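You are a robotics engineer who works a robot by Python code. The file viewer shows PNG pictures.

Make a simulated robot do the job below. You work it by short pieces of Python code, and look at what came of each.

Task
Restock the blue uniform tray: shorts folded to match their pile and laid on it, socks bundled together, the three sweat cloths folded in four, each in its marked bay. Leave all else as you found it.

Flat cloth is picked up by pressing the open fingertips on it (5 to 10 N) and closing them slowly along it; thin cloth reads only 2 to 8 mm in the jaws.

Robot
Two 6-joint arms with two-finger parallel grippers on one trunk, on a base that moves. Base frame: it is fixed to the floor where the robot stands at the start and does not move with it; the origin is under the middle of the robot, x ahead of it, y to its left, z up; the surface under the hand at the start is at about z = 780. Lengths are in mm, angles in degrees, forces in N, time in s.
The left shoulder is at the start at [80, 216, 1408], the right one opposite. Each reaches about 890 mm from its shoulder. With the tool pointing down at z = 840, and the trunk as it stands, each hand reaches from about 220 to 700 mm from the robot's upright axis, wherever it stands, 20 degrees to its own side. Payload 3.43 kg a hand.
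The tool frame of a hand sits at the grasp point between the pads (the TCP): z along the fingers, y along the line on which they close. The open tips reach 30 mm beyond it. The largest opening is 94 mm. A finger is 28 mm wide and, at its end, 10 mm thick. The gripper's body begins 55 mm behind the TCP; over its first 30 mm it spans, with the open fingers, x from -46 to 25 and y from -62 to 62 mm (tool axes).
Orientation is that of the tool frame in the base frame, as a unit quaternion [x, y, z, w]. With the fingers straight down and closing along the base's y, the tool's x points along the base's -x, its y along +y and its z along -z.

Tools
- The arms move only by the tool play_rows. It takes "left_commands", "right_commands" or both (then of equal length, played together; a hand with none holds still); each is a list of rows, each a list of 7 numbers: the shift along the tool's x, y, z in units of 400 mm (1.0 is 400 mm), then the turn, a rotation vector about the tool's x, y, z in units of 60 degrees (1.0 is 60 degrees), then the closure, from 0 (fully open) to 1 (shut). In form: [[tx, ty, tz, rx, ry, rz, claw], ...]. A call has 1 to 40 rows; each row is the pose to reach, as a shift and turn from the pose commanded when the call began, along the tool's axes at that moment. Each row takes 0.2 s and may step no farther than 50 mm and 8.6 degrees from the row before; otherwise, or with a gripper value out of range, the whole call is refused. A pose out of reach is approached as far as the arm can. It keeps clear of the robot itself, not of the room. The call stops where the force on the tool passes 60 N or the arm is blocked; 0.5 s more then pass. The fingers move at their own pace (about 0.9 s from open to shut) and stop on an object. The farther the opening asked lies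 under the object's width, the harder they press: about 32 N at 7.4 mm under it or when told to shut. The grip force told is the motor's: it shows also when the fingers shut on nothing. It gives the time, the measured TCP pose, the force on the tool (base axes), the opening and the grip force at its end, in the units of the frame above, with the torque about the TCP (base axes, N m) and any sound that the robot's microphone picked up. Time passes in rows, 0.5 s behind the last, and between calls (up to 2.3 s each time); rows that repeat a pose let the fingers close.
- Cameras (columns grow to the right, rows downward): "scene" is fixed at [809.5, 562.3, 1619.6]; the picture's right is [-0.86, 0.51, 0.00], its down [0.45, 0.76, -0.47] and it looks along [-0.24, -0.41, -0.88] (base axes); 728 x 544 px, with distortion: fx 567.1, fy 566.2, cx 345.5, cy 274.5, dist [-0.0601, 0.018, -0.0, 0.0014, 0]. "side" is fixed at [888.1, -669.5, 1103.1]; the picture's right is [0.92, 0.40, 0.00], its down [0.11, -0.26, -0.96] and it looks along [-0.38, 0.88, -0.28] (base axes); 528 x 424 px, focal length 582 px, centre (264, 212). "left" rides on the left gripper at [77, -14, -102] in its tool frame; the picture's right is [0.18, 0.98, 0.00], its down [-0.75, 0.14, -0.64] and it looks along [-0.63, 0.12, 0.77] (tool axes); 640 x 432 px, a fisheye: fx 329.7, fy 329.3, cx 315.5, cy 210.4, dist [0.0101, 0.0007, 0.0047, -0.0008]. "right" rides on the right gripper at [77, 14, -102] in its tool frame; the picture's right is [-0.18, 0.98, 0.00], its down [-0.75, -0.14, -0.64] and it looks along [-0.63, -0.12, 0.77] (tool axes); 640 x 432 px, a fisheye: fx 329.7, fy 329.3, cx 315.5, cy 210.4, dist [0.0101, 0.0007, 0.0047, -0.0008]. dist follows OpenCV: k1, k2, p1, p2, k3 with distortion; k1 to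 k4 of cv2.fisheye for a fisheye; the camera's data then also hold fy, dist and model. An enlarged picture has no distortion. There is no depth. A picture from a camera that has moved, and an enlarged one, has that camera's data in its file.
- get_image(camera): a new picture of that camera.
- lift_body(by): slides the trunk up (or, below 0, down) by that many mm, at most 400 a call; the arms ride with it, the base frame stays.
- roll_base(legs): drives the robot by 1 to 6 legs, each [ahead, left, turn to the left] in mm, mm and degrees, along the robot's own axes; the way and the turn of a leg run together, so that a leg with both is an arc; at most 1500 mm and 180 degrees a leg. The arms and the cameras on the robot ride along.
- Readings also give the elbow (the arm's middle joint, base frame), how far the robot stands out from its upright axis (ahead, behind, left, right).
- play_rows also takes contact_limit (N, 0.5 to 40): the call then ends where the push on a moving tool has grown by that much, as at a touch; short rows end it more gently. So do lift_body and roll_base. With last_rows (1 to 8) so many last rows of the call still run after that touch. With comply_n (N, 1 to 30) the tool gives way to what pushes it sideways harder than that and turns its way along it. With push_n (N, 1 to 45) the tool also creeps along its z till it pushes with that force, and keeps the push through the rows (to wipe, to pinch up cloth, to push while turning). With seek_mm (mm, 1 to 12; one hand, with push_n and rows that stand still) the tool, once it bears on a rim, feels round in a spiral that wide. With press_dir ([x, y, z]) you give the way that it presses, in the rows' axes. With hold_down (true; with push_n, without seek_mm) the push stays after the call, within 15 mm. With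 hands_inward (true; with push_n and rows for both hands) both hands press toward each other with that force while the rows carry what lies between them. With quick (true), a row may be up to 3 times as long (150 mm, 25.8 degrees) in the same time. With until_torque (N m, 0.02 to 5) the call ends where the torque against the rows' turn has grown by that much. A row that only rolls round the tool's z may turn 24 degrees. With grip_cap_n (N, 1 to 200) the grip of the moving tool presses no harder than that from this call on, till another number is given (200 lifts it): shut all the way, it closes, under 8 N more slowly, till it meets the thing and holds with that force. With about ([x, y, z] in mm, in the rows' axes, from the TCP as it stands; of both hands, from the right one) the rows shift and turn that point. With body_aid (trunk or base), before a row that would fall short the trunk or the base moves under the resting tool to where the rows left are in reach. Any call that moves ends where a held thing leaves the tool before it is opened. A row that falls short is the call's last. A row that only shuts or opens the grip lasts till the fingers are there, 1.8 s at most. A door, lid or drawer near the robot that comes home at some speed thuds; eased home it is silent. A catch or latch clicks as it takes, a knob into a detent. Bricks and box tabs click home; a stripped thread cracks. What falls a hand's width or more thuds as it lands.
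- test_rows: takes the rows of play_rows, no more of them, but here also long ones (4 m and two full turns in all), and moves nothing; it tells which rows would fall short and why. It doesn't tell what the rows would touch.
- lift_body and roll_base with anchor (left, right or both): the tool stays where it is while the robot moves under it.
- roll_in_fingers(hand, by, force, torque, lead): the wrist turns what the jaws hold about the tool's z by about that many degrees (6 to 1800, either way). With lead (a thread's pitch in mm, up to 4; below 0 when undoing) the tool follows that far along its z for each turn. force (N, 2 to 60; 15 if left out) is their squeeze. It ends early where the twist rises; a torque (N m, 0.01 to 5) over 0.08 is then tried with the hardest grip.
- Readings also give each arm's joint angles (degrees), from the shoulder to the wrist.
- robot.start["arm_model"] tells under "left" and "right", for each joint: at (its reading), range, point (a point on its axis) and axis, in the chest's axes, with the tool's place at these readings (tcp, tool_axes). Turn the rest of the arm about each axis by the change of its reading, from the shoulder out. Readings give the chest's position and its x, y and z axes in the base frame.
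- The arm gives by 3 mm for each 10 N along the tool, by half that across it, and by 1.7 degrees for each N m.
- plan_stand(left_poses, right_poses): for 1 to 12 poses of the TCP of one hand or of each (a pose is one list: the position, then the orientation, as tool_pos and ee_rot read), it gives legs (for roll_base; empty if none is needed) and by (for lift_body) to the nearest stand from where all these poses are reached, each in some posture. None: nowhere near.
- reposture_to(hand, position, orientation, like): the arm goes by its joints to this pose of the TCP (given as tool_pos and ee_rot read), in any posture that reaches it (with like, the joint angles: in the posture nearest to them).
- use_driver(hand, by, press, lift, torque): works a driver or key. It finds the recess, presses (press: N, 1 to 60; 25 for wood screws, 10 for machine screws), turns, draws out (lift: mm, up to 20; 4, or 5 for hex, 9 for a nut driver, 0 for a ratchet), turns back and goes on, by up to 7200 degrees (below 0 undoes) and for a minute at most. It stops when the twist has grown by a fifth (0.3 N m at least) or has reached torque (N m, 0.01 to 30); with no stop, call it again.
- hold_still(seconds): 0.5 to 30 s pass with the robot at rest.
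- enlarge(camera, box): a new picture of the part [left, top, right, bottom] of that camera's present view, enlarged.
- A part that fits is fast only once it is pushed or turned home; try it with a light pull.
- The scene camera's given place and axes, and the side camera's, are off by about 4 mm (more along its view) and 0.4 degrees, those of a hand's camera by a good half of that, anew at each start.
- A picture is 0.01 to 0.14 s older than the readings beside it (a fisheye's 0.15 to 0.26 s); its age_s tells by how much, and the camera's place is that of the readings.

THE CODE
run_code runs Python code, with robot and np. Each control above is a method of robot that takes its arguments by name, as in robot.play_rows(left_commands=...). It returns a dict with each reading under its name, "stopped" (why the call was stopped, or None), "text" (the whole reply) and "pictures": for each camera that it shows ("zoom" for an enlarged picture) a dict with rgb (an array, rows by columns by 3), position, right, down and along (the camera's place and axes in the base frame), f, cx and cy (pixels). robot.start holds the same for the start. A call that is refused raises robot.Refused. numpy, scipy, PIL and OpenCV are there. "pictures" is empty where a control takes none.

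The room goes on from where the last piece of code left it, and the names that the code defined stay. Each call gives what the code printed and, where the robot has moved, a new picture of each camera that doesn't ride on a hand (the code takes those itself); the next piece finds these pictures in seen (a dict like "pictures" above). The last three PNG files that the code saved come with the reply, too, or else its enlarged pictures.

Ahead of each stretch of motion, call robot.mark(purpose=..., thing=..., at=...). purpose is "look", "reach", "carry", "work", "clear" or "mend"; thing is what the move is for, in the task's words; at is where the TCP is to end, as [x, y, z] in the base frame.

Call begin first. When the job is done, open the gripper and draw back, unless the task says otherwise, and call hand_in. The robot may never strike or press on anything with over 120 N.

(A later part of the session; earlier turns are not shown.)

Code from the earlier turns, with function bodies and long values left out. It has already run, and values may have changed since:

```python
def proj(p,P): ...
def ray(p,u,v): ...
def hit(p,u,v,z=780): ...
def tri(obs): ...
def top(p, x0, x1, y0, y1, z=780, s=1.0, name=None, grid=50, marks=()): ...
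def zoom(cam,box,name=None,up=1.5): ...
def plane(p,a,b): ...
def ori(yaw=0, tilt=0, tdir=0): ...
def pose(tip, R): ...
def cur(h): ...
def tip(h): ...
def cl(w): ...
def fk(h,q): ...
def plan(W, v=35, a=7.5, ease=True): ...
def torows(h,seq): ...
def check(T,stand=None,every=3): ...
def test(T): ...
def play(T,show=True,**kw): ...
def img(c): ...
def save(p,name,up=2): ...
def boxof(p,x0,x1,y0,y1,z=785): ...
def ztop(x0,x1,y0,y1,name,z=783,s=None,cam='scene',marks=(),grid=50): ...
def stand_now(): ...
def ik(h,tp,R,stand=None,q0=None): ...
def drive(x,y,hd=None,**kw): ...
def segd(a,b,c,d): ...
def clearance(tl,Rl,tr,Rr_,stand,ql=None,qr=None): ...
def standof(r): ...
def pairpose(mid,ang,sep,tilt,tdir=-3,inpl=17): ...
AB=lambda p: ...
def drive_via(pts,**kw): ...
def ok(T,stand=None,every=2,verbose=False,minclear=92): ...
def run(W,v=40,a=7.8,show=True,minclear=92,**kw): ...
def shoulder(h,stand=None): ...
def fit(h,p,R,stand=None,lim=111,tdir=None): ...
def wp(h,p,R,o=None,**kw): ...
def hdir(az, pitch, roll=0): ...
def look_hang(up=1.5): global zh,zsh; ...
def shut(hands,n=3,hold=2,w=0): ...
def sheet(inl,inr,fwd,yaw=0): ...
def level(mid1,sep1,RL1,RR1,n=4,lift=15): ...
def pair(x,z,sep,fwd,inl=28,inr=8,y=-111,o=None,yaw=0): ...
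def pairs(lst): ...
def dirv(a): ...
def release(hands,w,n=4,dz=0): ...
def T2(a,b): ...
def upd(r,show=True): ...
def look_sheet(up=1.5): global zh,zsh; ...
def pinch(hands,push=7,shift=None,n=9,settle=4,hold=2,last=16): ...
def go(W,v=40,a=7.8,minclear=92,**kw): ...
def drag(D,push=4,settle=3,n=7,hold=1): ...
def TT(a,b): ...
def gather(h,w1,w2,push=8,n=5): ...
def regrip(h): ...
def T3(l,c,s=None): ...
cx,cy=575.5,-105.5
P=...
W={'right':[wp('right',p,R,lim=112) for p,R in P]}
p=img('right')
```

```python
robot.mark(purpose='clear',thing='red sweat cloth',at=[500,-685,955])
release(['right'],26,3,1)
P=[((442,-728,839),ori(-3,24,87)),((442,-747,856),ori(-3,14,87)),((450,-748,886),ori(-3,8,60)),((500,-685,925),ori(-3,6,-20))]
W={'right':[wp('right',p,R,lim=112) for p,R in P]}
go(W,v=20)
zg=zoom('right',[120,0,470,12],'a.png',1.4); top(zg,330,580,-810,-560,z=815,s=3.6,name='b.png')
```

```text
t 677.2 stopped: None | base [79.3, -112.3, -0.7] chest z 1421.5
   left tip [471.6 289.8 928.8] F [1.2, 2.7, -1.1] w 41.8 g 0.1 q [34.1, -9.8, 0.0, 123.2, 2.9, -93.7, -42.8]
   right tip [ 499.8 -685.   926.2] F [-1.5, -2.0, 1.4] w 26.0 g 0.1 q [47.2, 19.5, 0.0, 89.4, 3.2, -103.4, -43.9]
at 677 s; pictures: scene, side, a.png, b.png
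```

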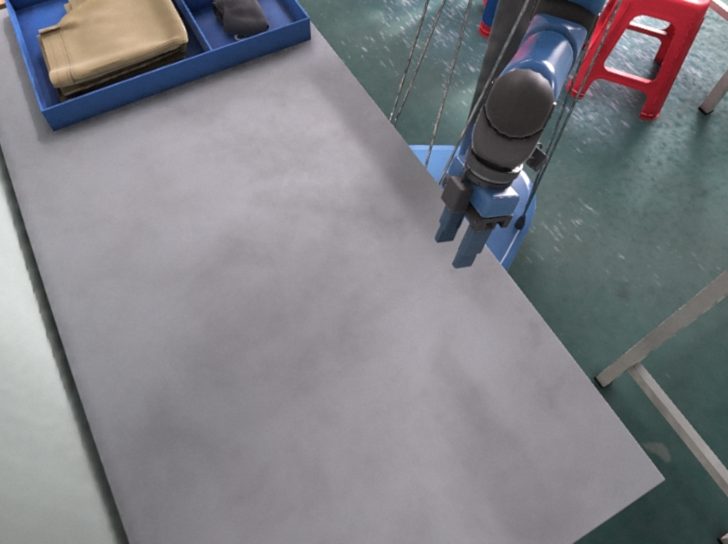

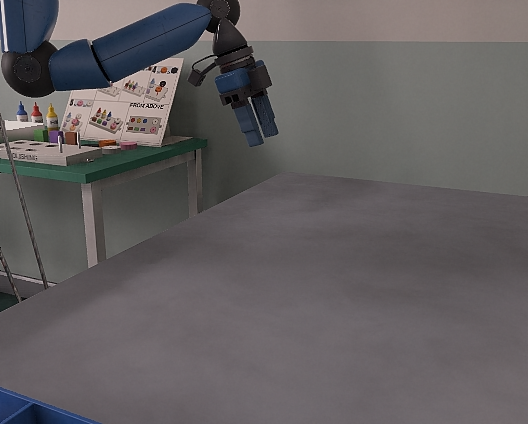

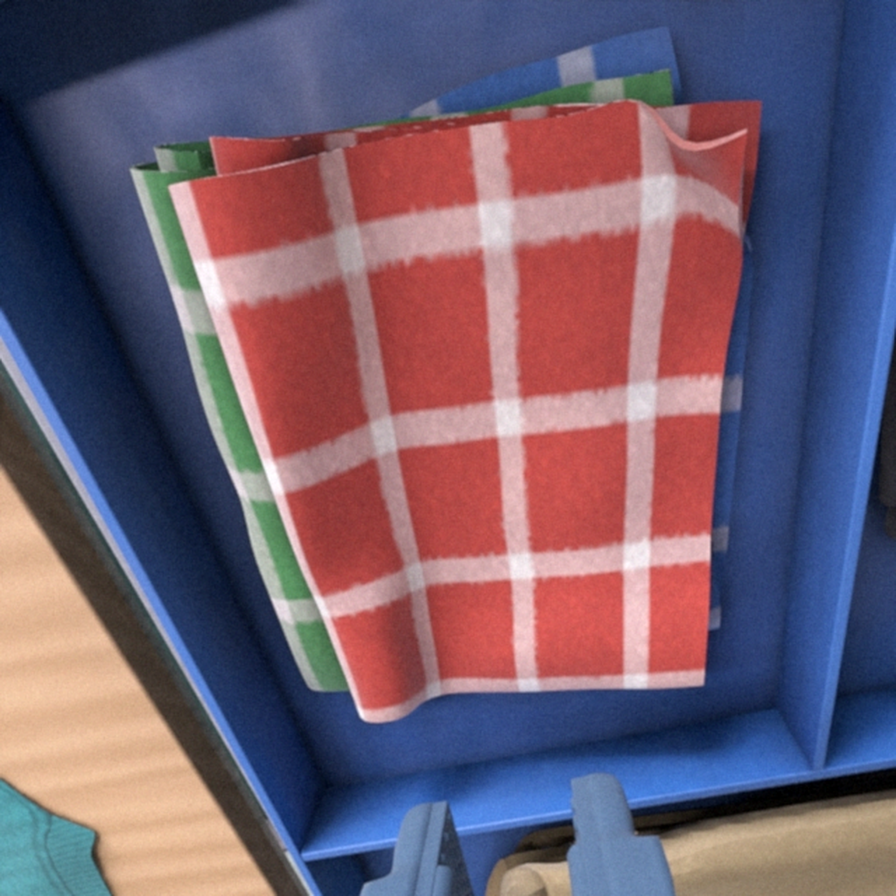

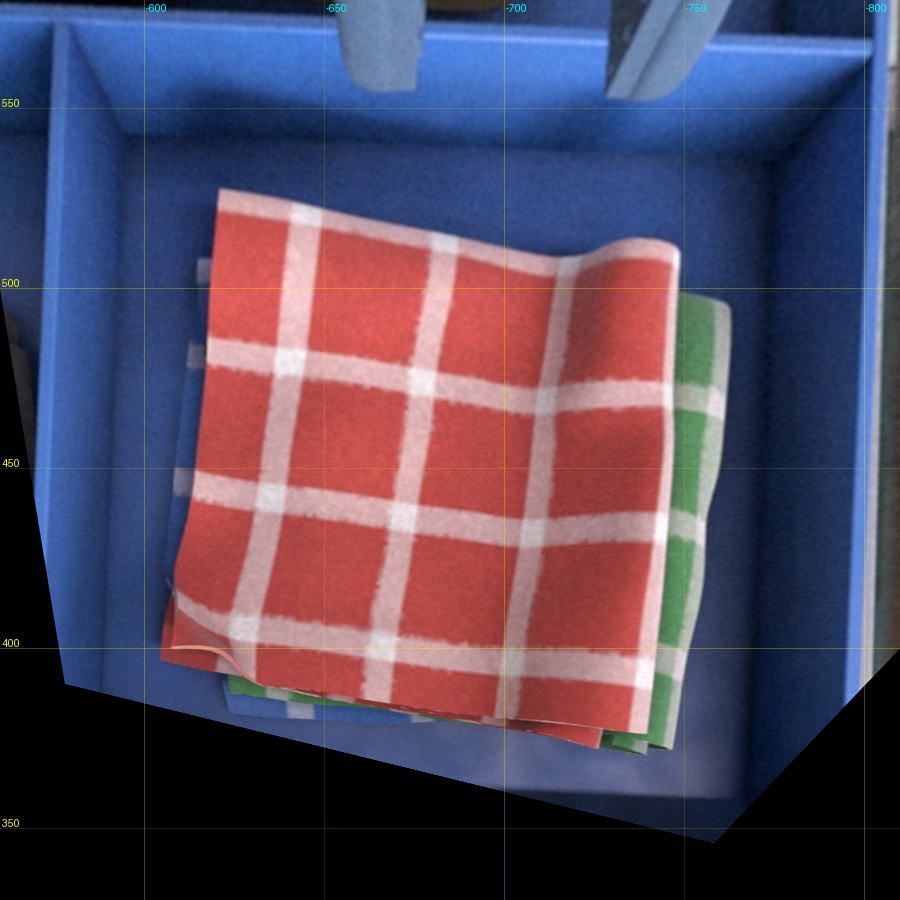

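```python
print('tip',tri([(p,822/1.8,38/1.8),(zg,745/1.4,131/1.4)]))
print('cross near corner',tri([(p,755/1.8,56/1.8),(zg,657/1.4,197/1.4)]))
print('cross2',tri([(p,663/1.8,68/1.8),(zg,497/1.4,223/1.4)]))
print('cross3',tri([(p,740/1.8,168/1.8),(zg,643/1.4,400/1.4)]))
print('cross4',tri([(p,737/1.8,272/1.8),(zg,637/1.4,553/1.4)]))
print('far corner',tri([(p,801/1.8,356/1.8),(zg,704/1.4,685/1.4)]))
print('under corner',tri([(p,788/1.8,13/1.8),(zg,762/1.4,101/1.4)]))
z2=zoom('right',[340,0,440,60],'a.png',1.3)
save(img('right'),'b.png',1.8)
```

```text
tip (array([ 399.7, -608.6,  819.6]), [0.6951315489614849, 0.6951315489615049])
cross near corner (array([ 404.4, -626.4,  807.2]), [0.8555213647088004, 0.85552136470881])
cross2 (array([ 398.9, -665.1,  813.5]), [1.4532747076395398, 1.4532747076395234])
cross3 (array([ 442.9, -632.8,  801.9]), [0.6402875425813311, 0.6402875425809968])
cross4 (array([ 482. , -638.8,  803.4]), [0.4215362958300795, 0.4215362958302989])
far corner (array([ 524.1, -620.7,  819.9]), [1.349906765541922, 1.3499067655419312])
under corner (array([ 395.3, -599.5,  796.5]), [0.5533072661732699, 0.5533072661731959])
at 677 s; pictures: a.png, b.png
```

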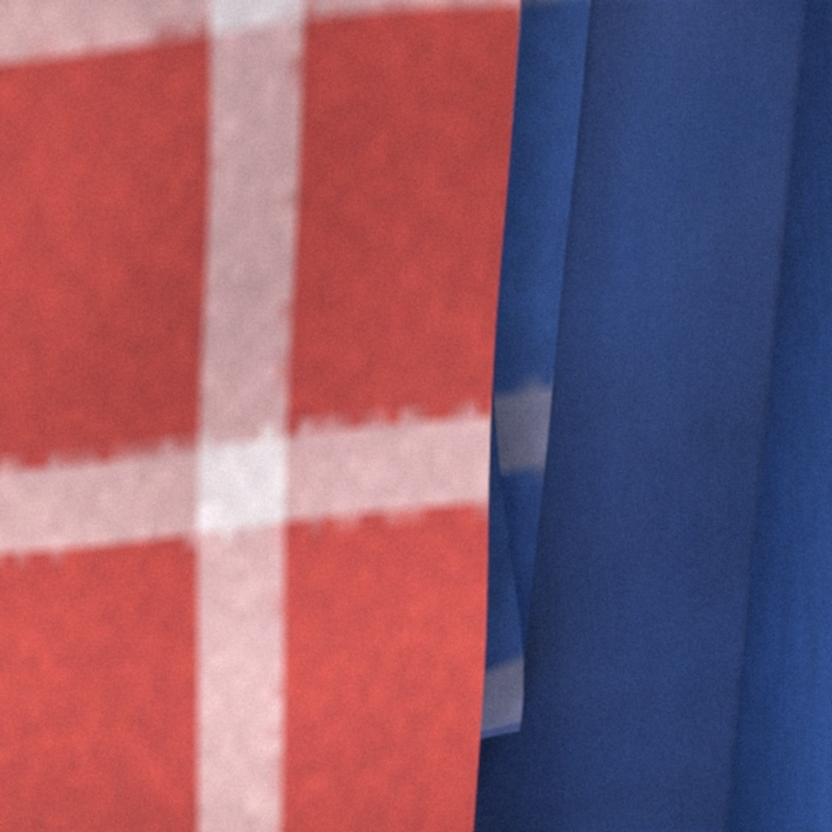

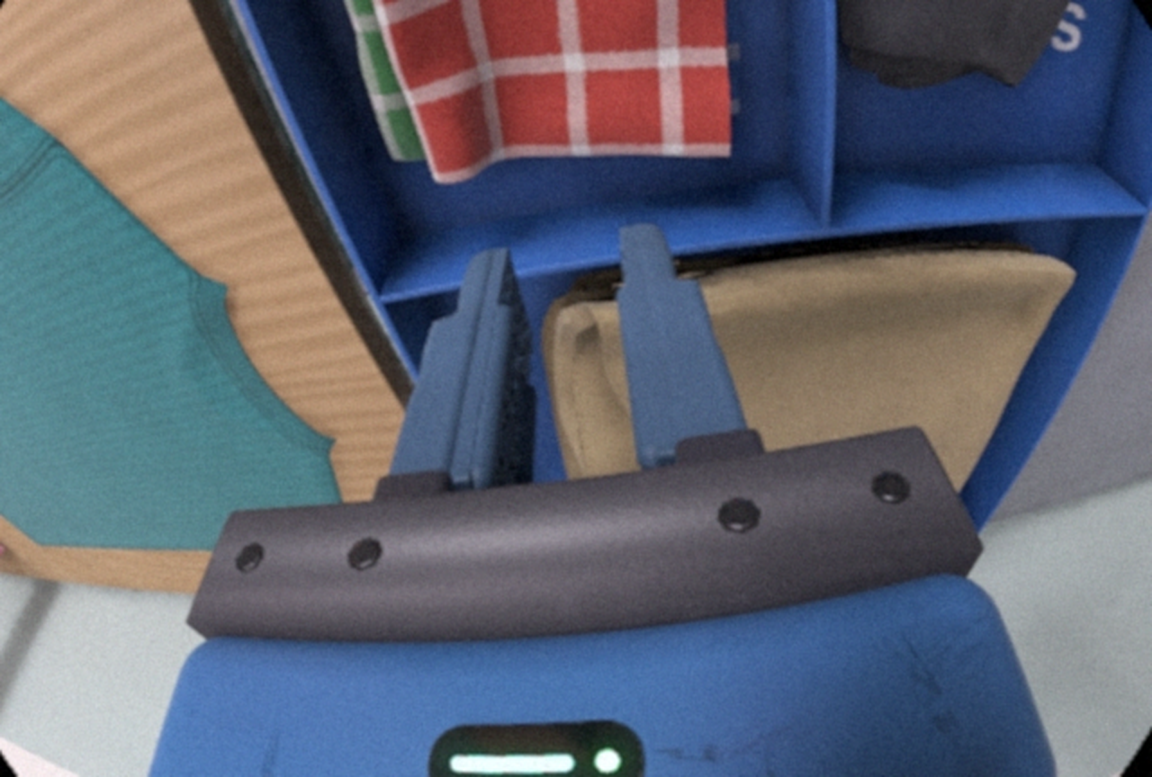

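```python
zs=zoom('scene',[20,0,330,140],'a.png',1.7)
zs2=zoom('scene',[110,0,320,10],'b.png',1.7)
```

```text
at 677 s; pictures: a.png, b.png
```

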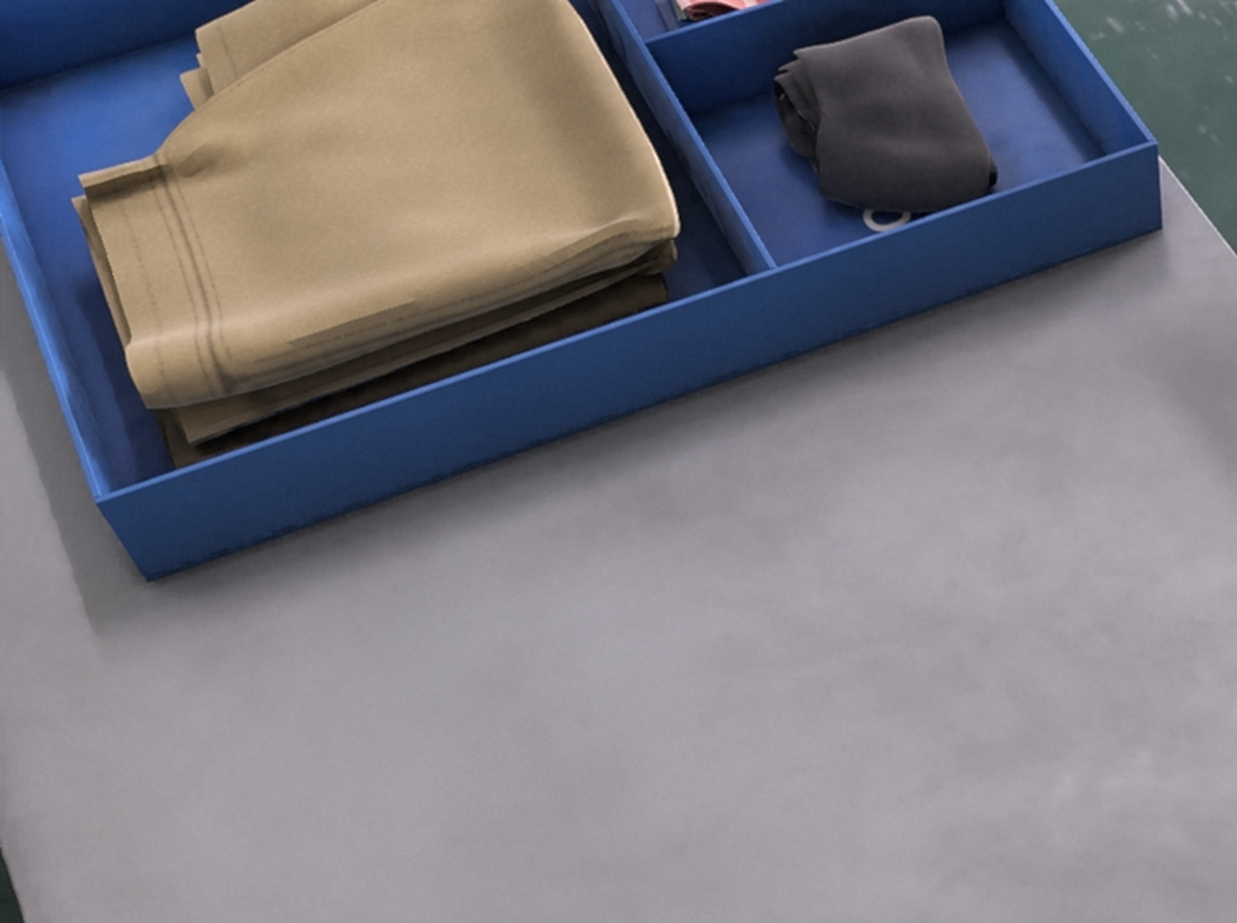

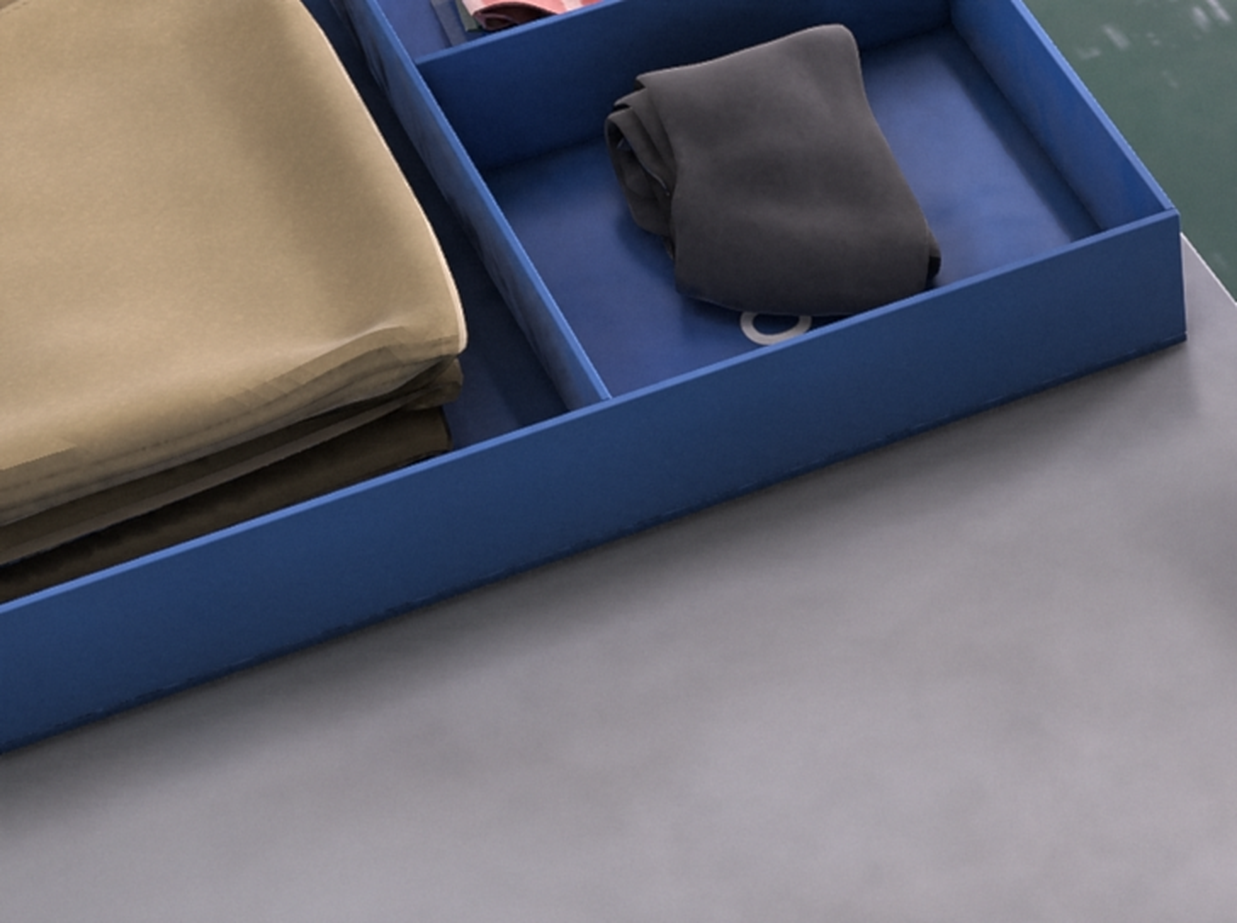

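```python
robot.mark(purpose='clear',thing='blue uniform tray',at=[385,-590,1040])
l=tip('left')
W={'right':[wp('right',(460,-660,965),ori(-3,10,-35),60,lim=112),wp('right',(390,-600,1010),ori(-3,12,-40),92,lim=112)],
   'left':[(l+[-2,3,20],None,68),wp('left',l+[-8,10,70],ori(-10,24,30),92)]}
print([w[1].apply([0,0,1]) for w in W['right']])
go(W,v=35)
pf=img('right'); save(pf,'a.png',1.8)
```

```text
[array([ 0.1, -0.1, -1. ]), array([ 0.2, -0.2, -0.9])]
t 679.0 stopped: None | base [79.3, -112.3, -0.7] chest z 1421.5
   left tip [464.  300.  999.7] F [-0.1, 2.7, 0.9] w 91.0 g 0.1 q [35.5, -8.3, 0.0, 134.3, 1.9, -101.9, -44.2]
   right tip [ 389.8 -600.  1009.8] F [-0.7, -0.3, 0.3] w 90.2 g 0.0 q [50.7, -5.0, 0.0, 134.5, 2.6, -109.7, -46.9]
at 679 s; pictures: scene, side, a.png
```

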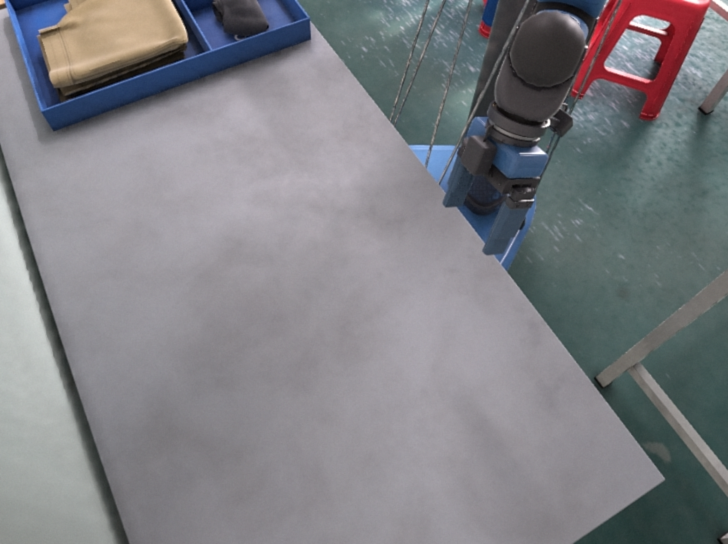

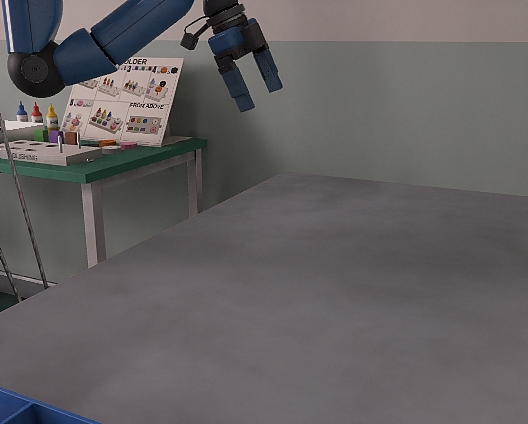

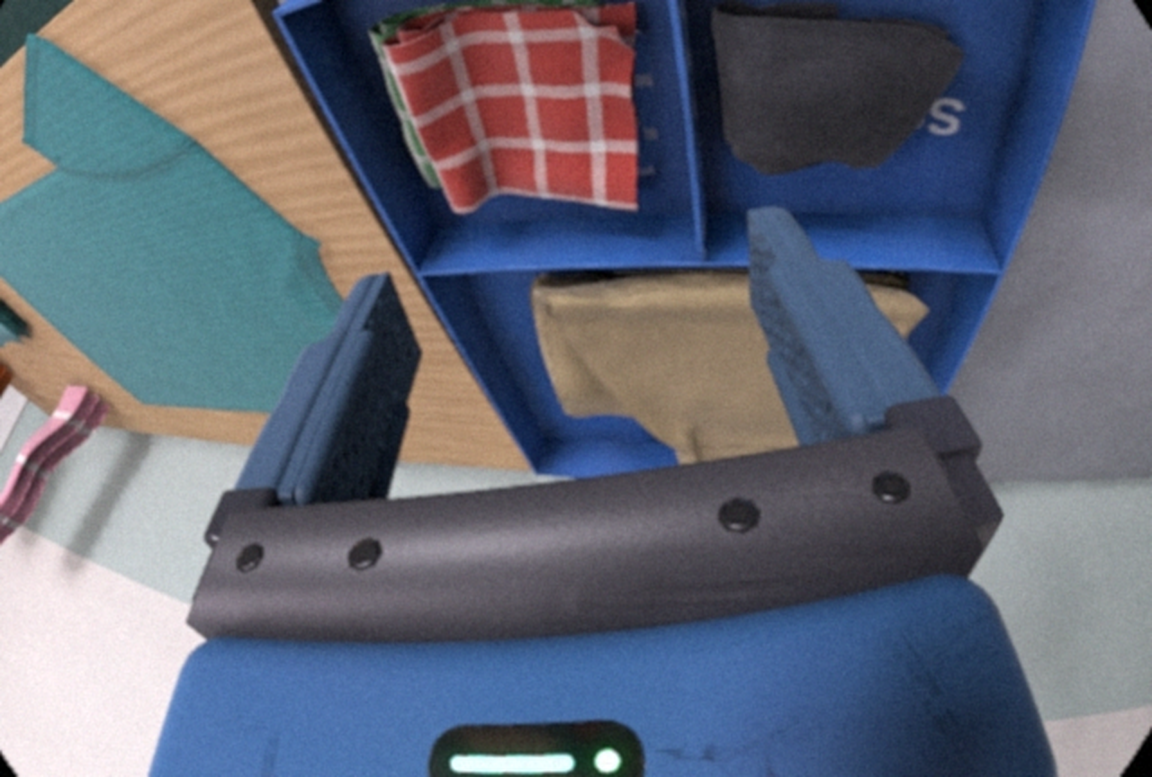

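```python
zf=zoom('right',[185,0,385,125],'a.png',1.6)
zk=zoom('right',[375,0,565,120],'b.png',1.4)
```

```text
at 679 s; pictures: a.png, b.png
```

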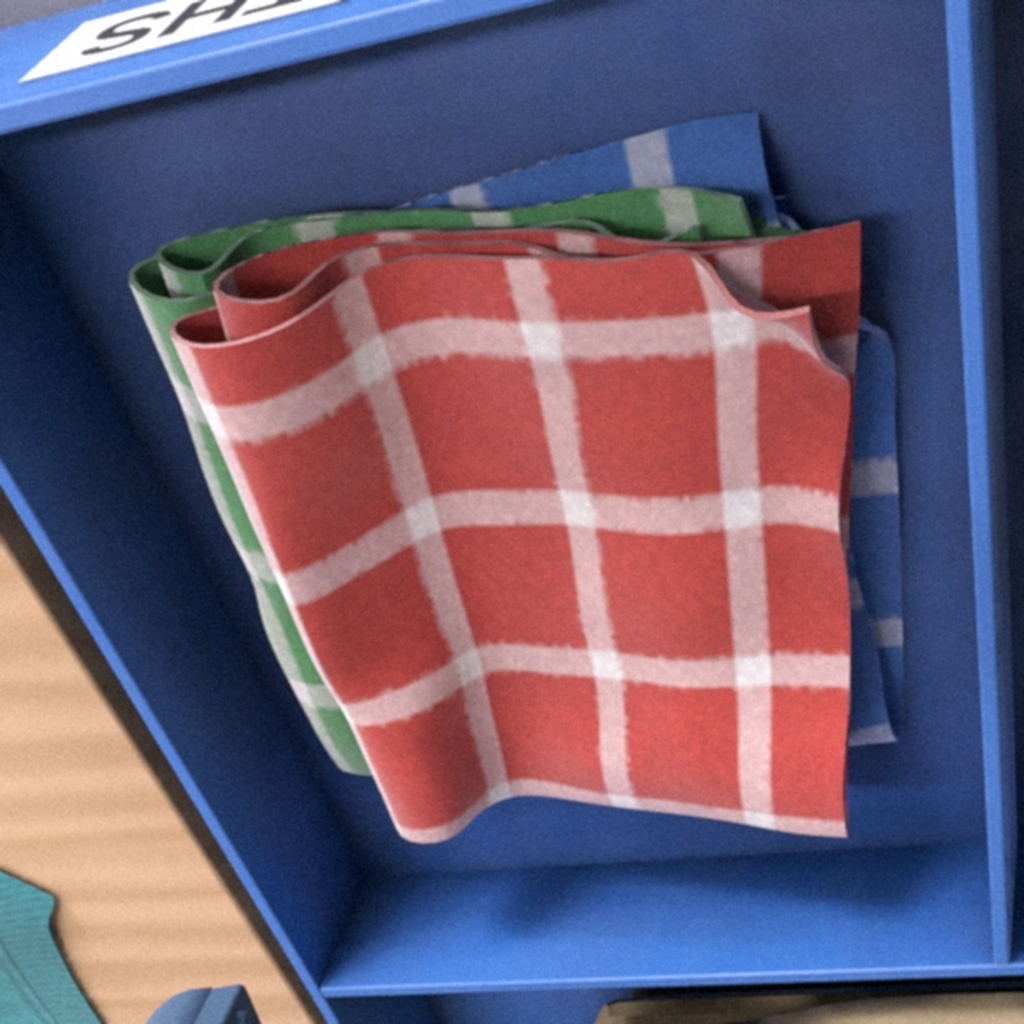

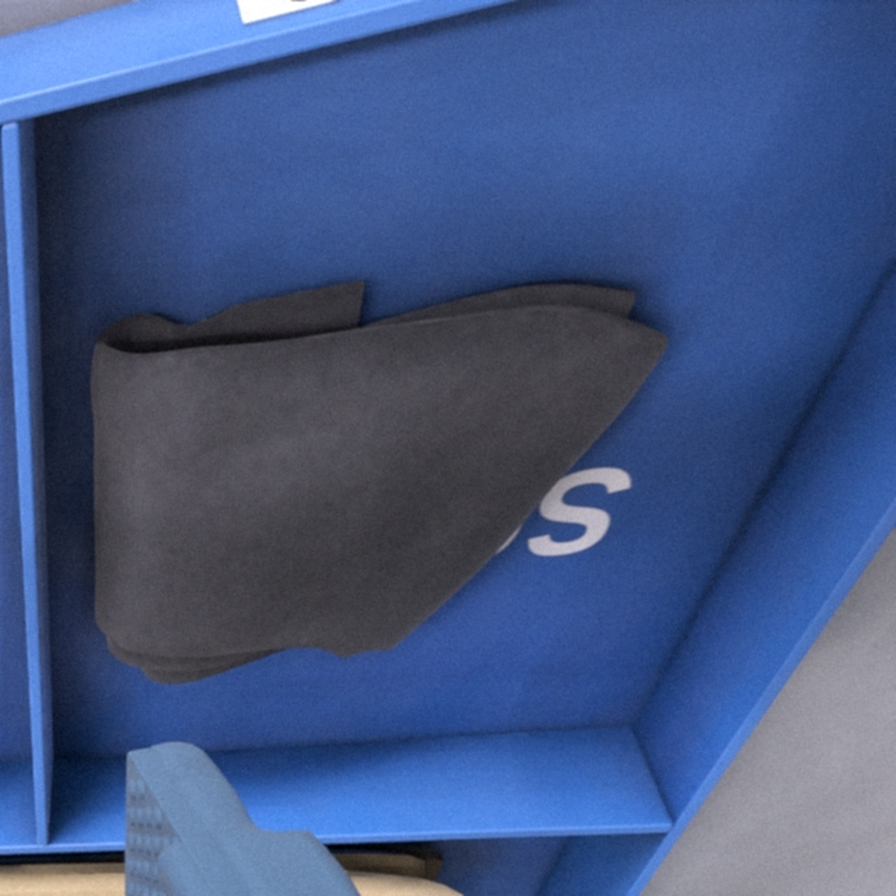

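```python
pts={'near-left corner under':((762,101),(860,222)),'tip':((745,131),(808,308)),'far-left corner':((704,685),(846,836)),'far roll':((365,717),(402,833)),'near roll':((170,186),(174,330)),
'roll stripe1':((207,272),(207,416)),'roll stripe2':((272,475),(287,590)),'roll stripe3':((322,605),(349,713)),'cross a':((383,437),(421,520)),'cross b':((509,415),(575,507)),'cross c':((643,400),(740,508)),'cross d':((521,565),(605,663))}
for k,(a,b) in pts.items():
    X,e=tri([(zg,a[0]/1.4,a[1]/1.4),(zf,b[0]/1.6,b[1]/1.6)]); print(k,X.round(1),round(e[0],1))
```

```text
near-left corner under [ 395.  -601.5  799.7] 1.4
tip [ 399.5 -610.1  820.3] 1.3
far-left corner [ 522.2 -623.1  823.4] 1.5
far roll [ 505.4 -744.6  824.1] 1.3
near roll [ 377.  -737.2  823.4] 1.0
roll stripe1 [ 391.3 -735.   830. ] 1.4
roll stripe2 [ 431.3 -740.   826.9] 0.6
roll stripe3 [ 467.  -742.8  823.4] 0.7
cross a [ 432.2 -711.1  805.1] 1.4
cross b [ 436.  -673.2  804.8] 1.6
cross c [ 441.5 -634.9  807.4] 1.6
cross d [ 475.1 -678.6  805.4] 1.4
at 679 s; pictures: none, as the robot has not moved
```

Request:
hand_in()

```text
Handed in.
```

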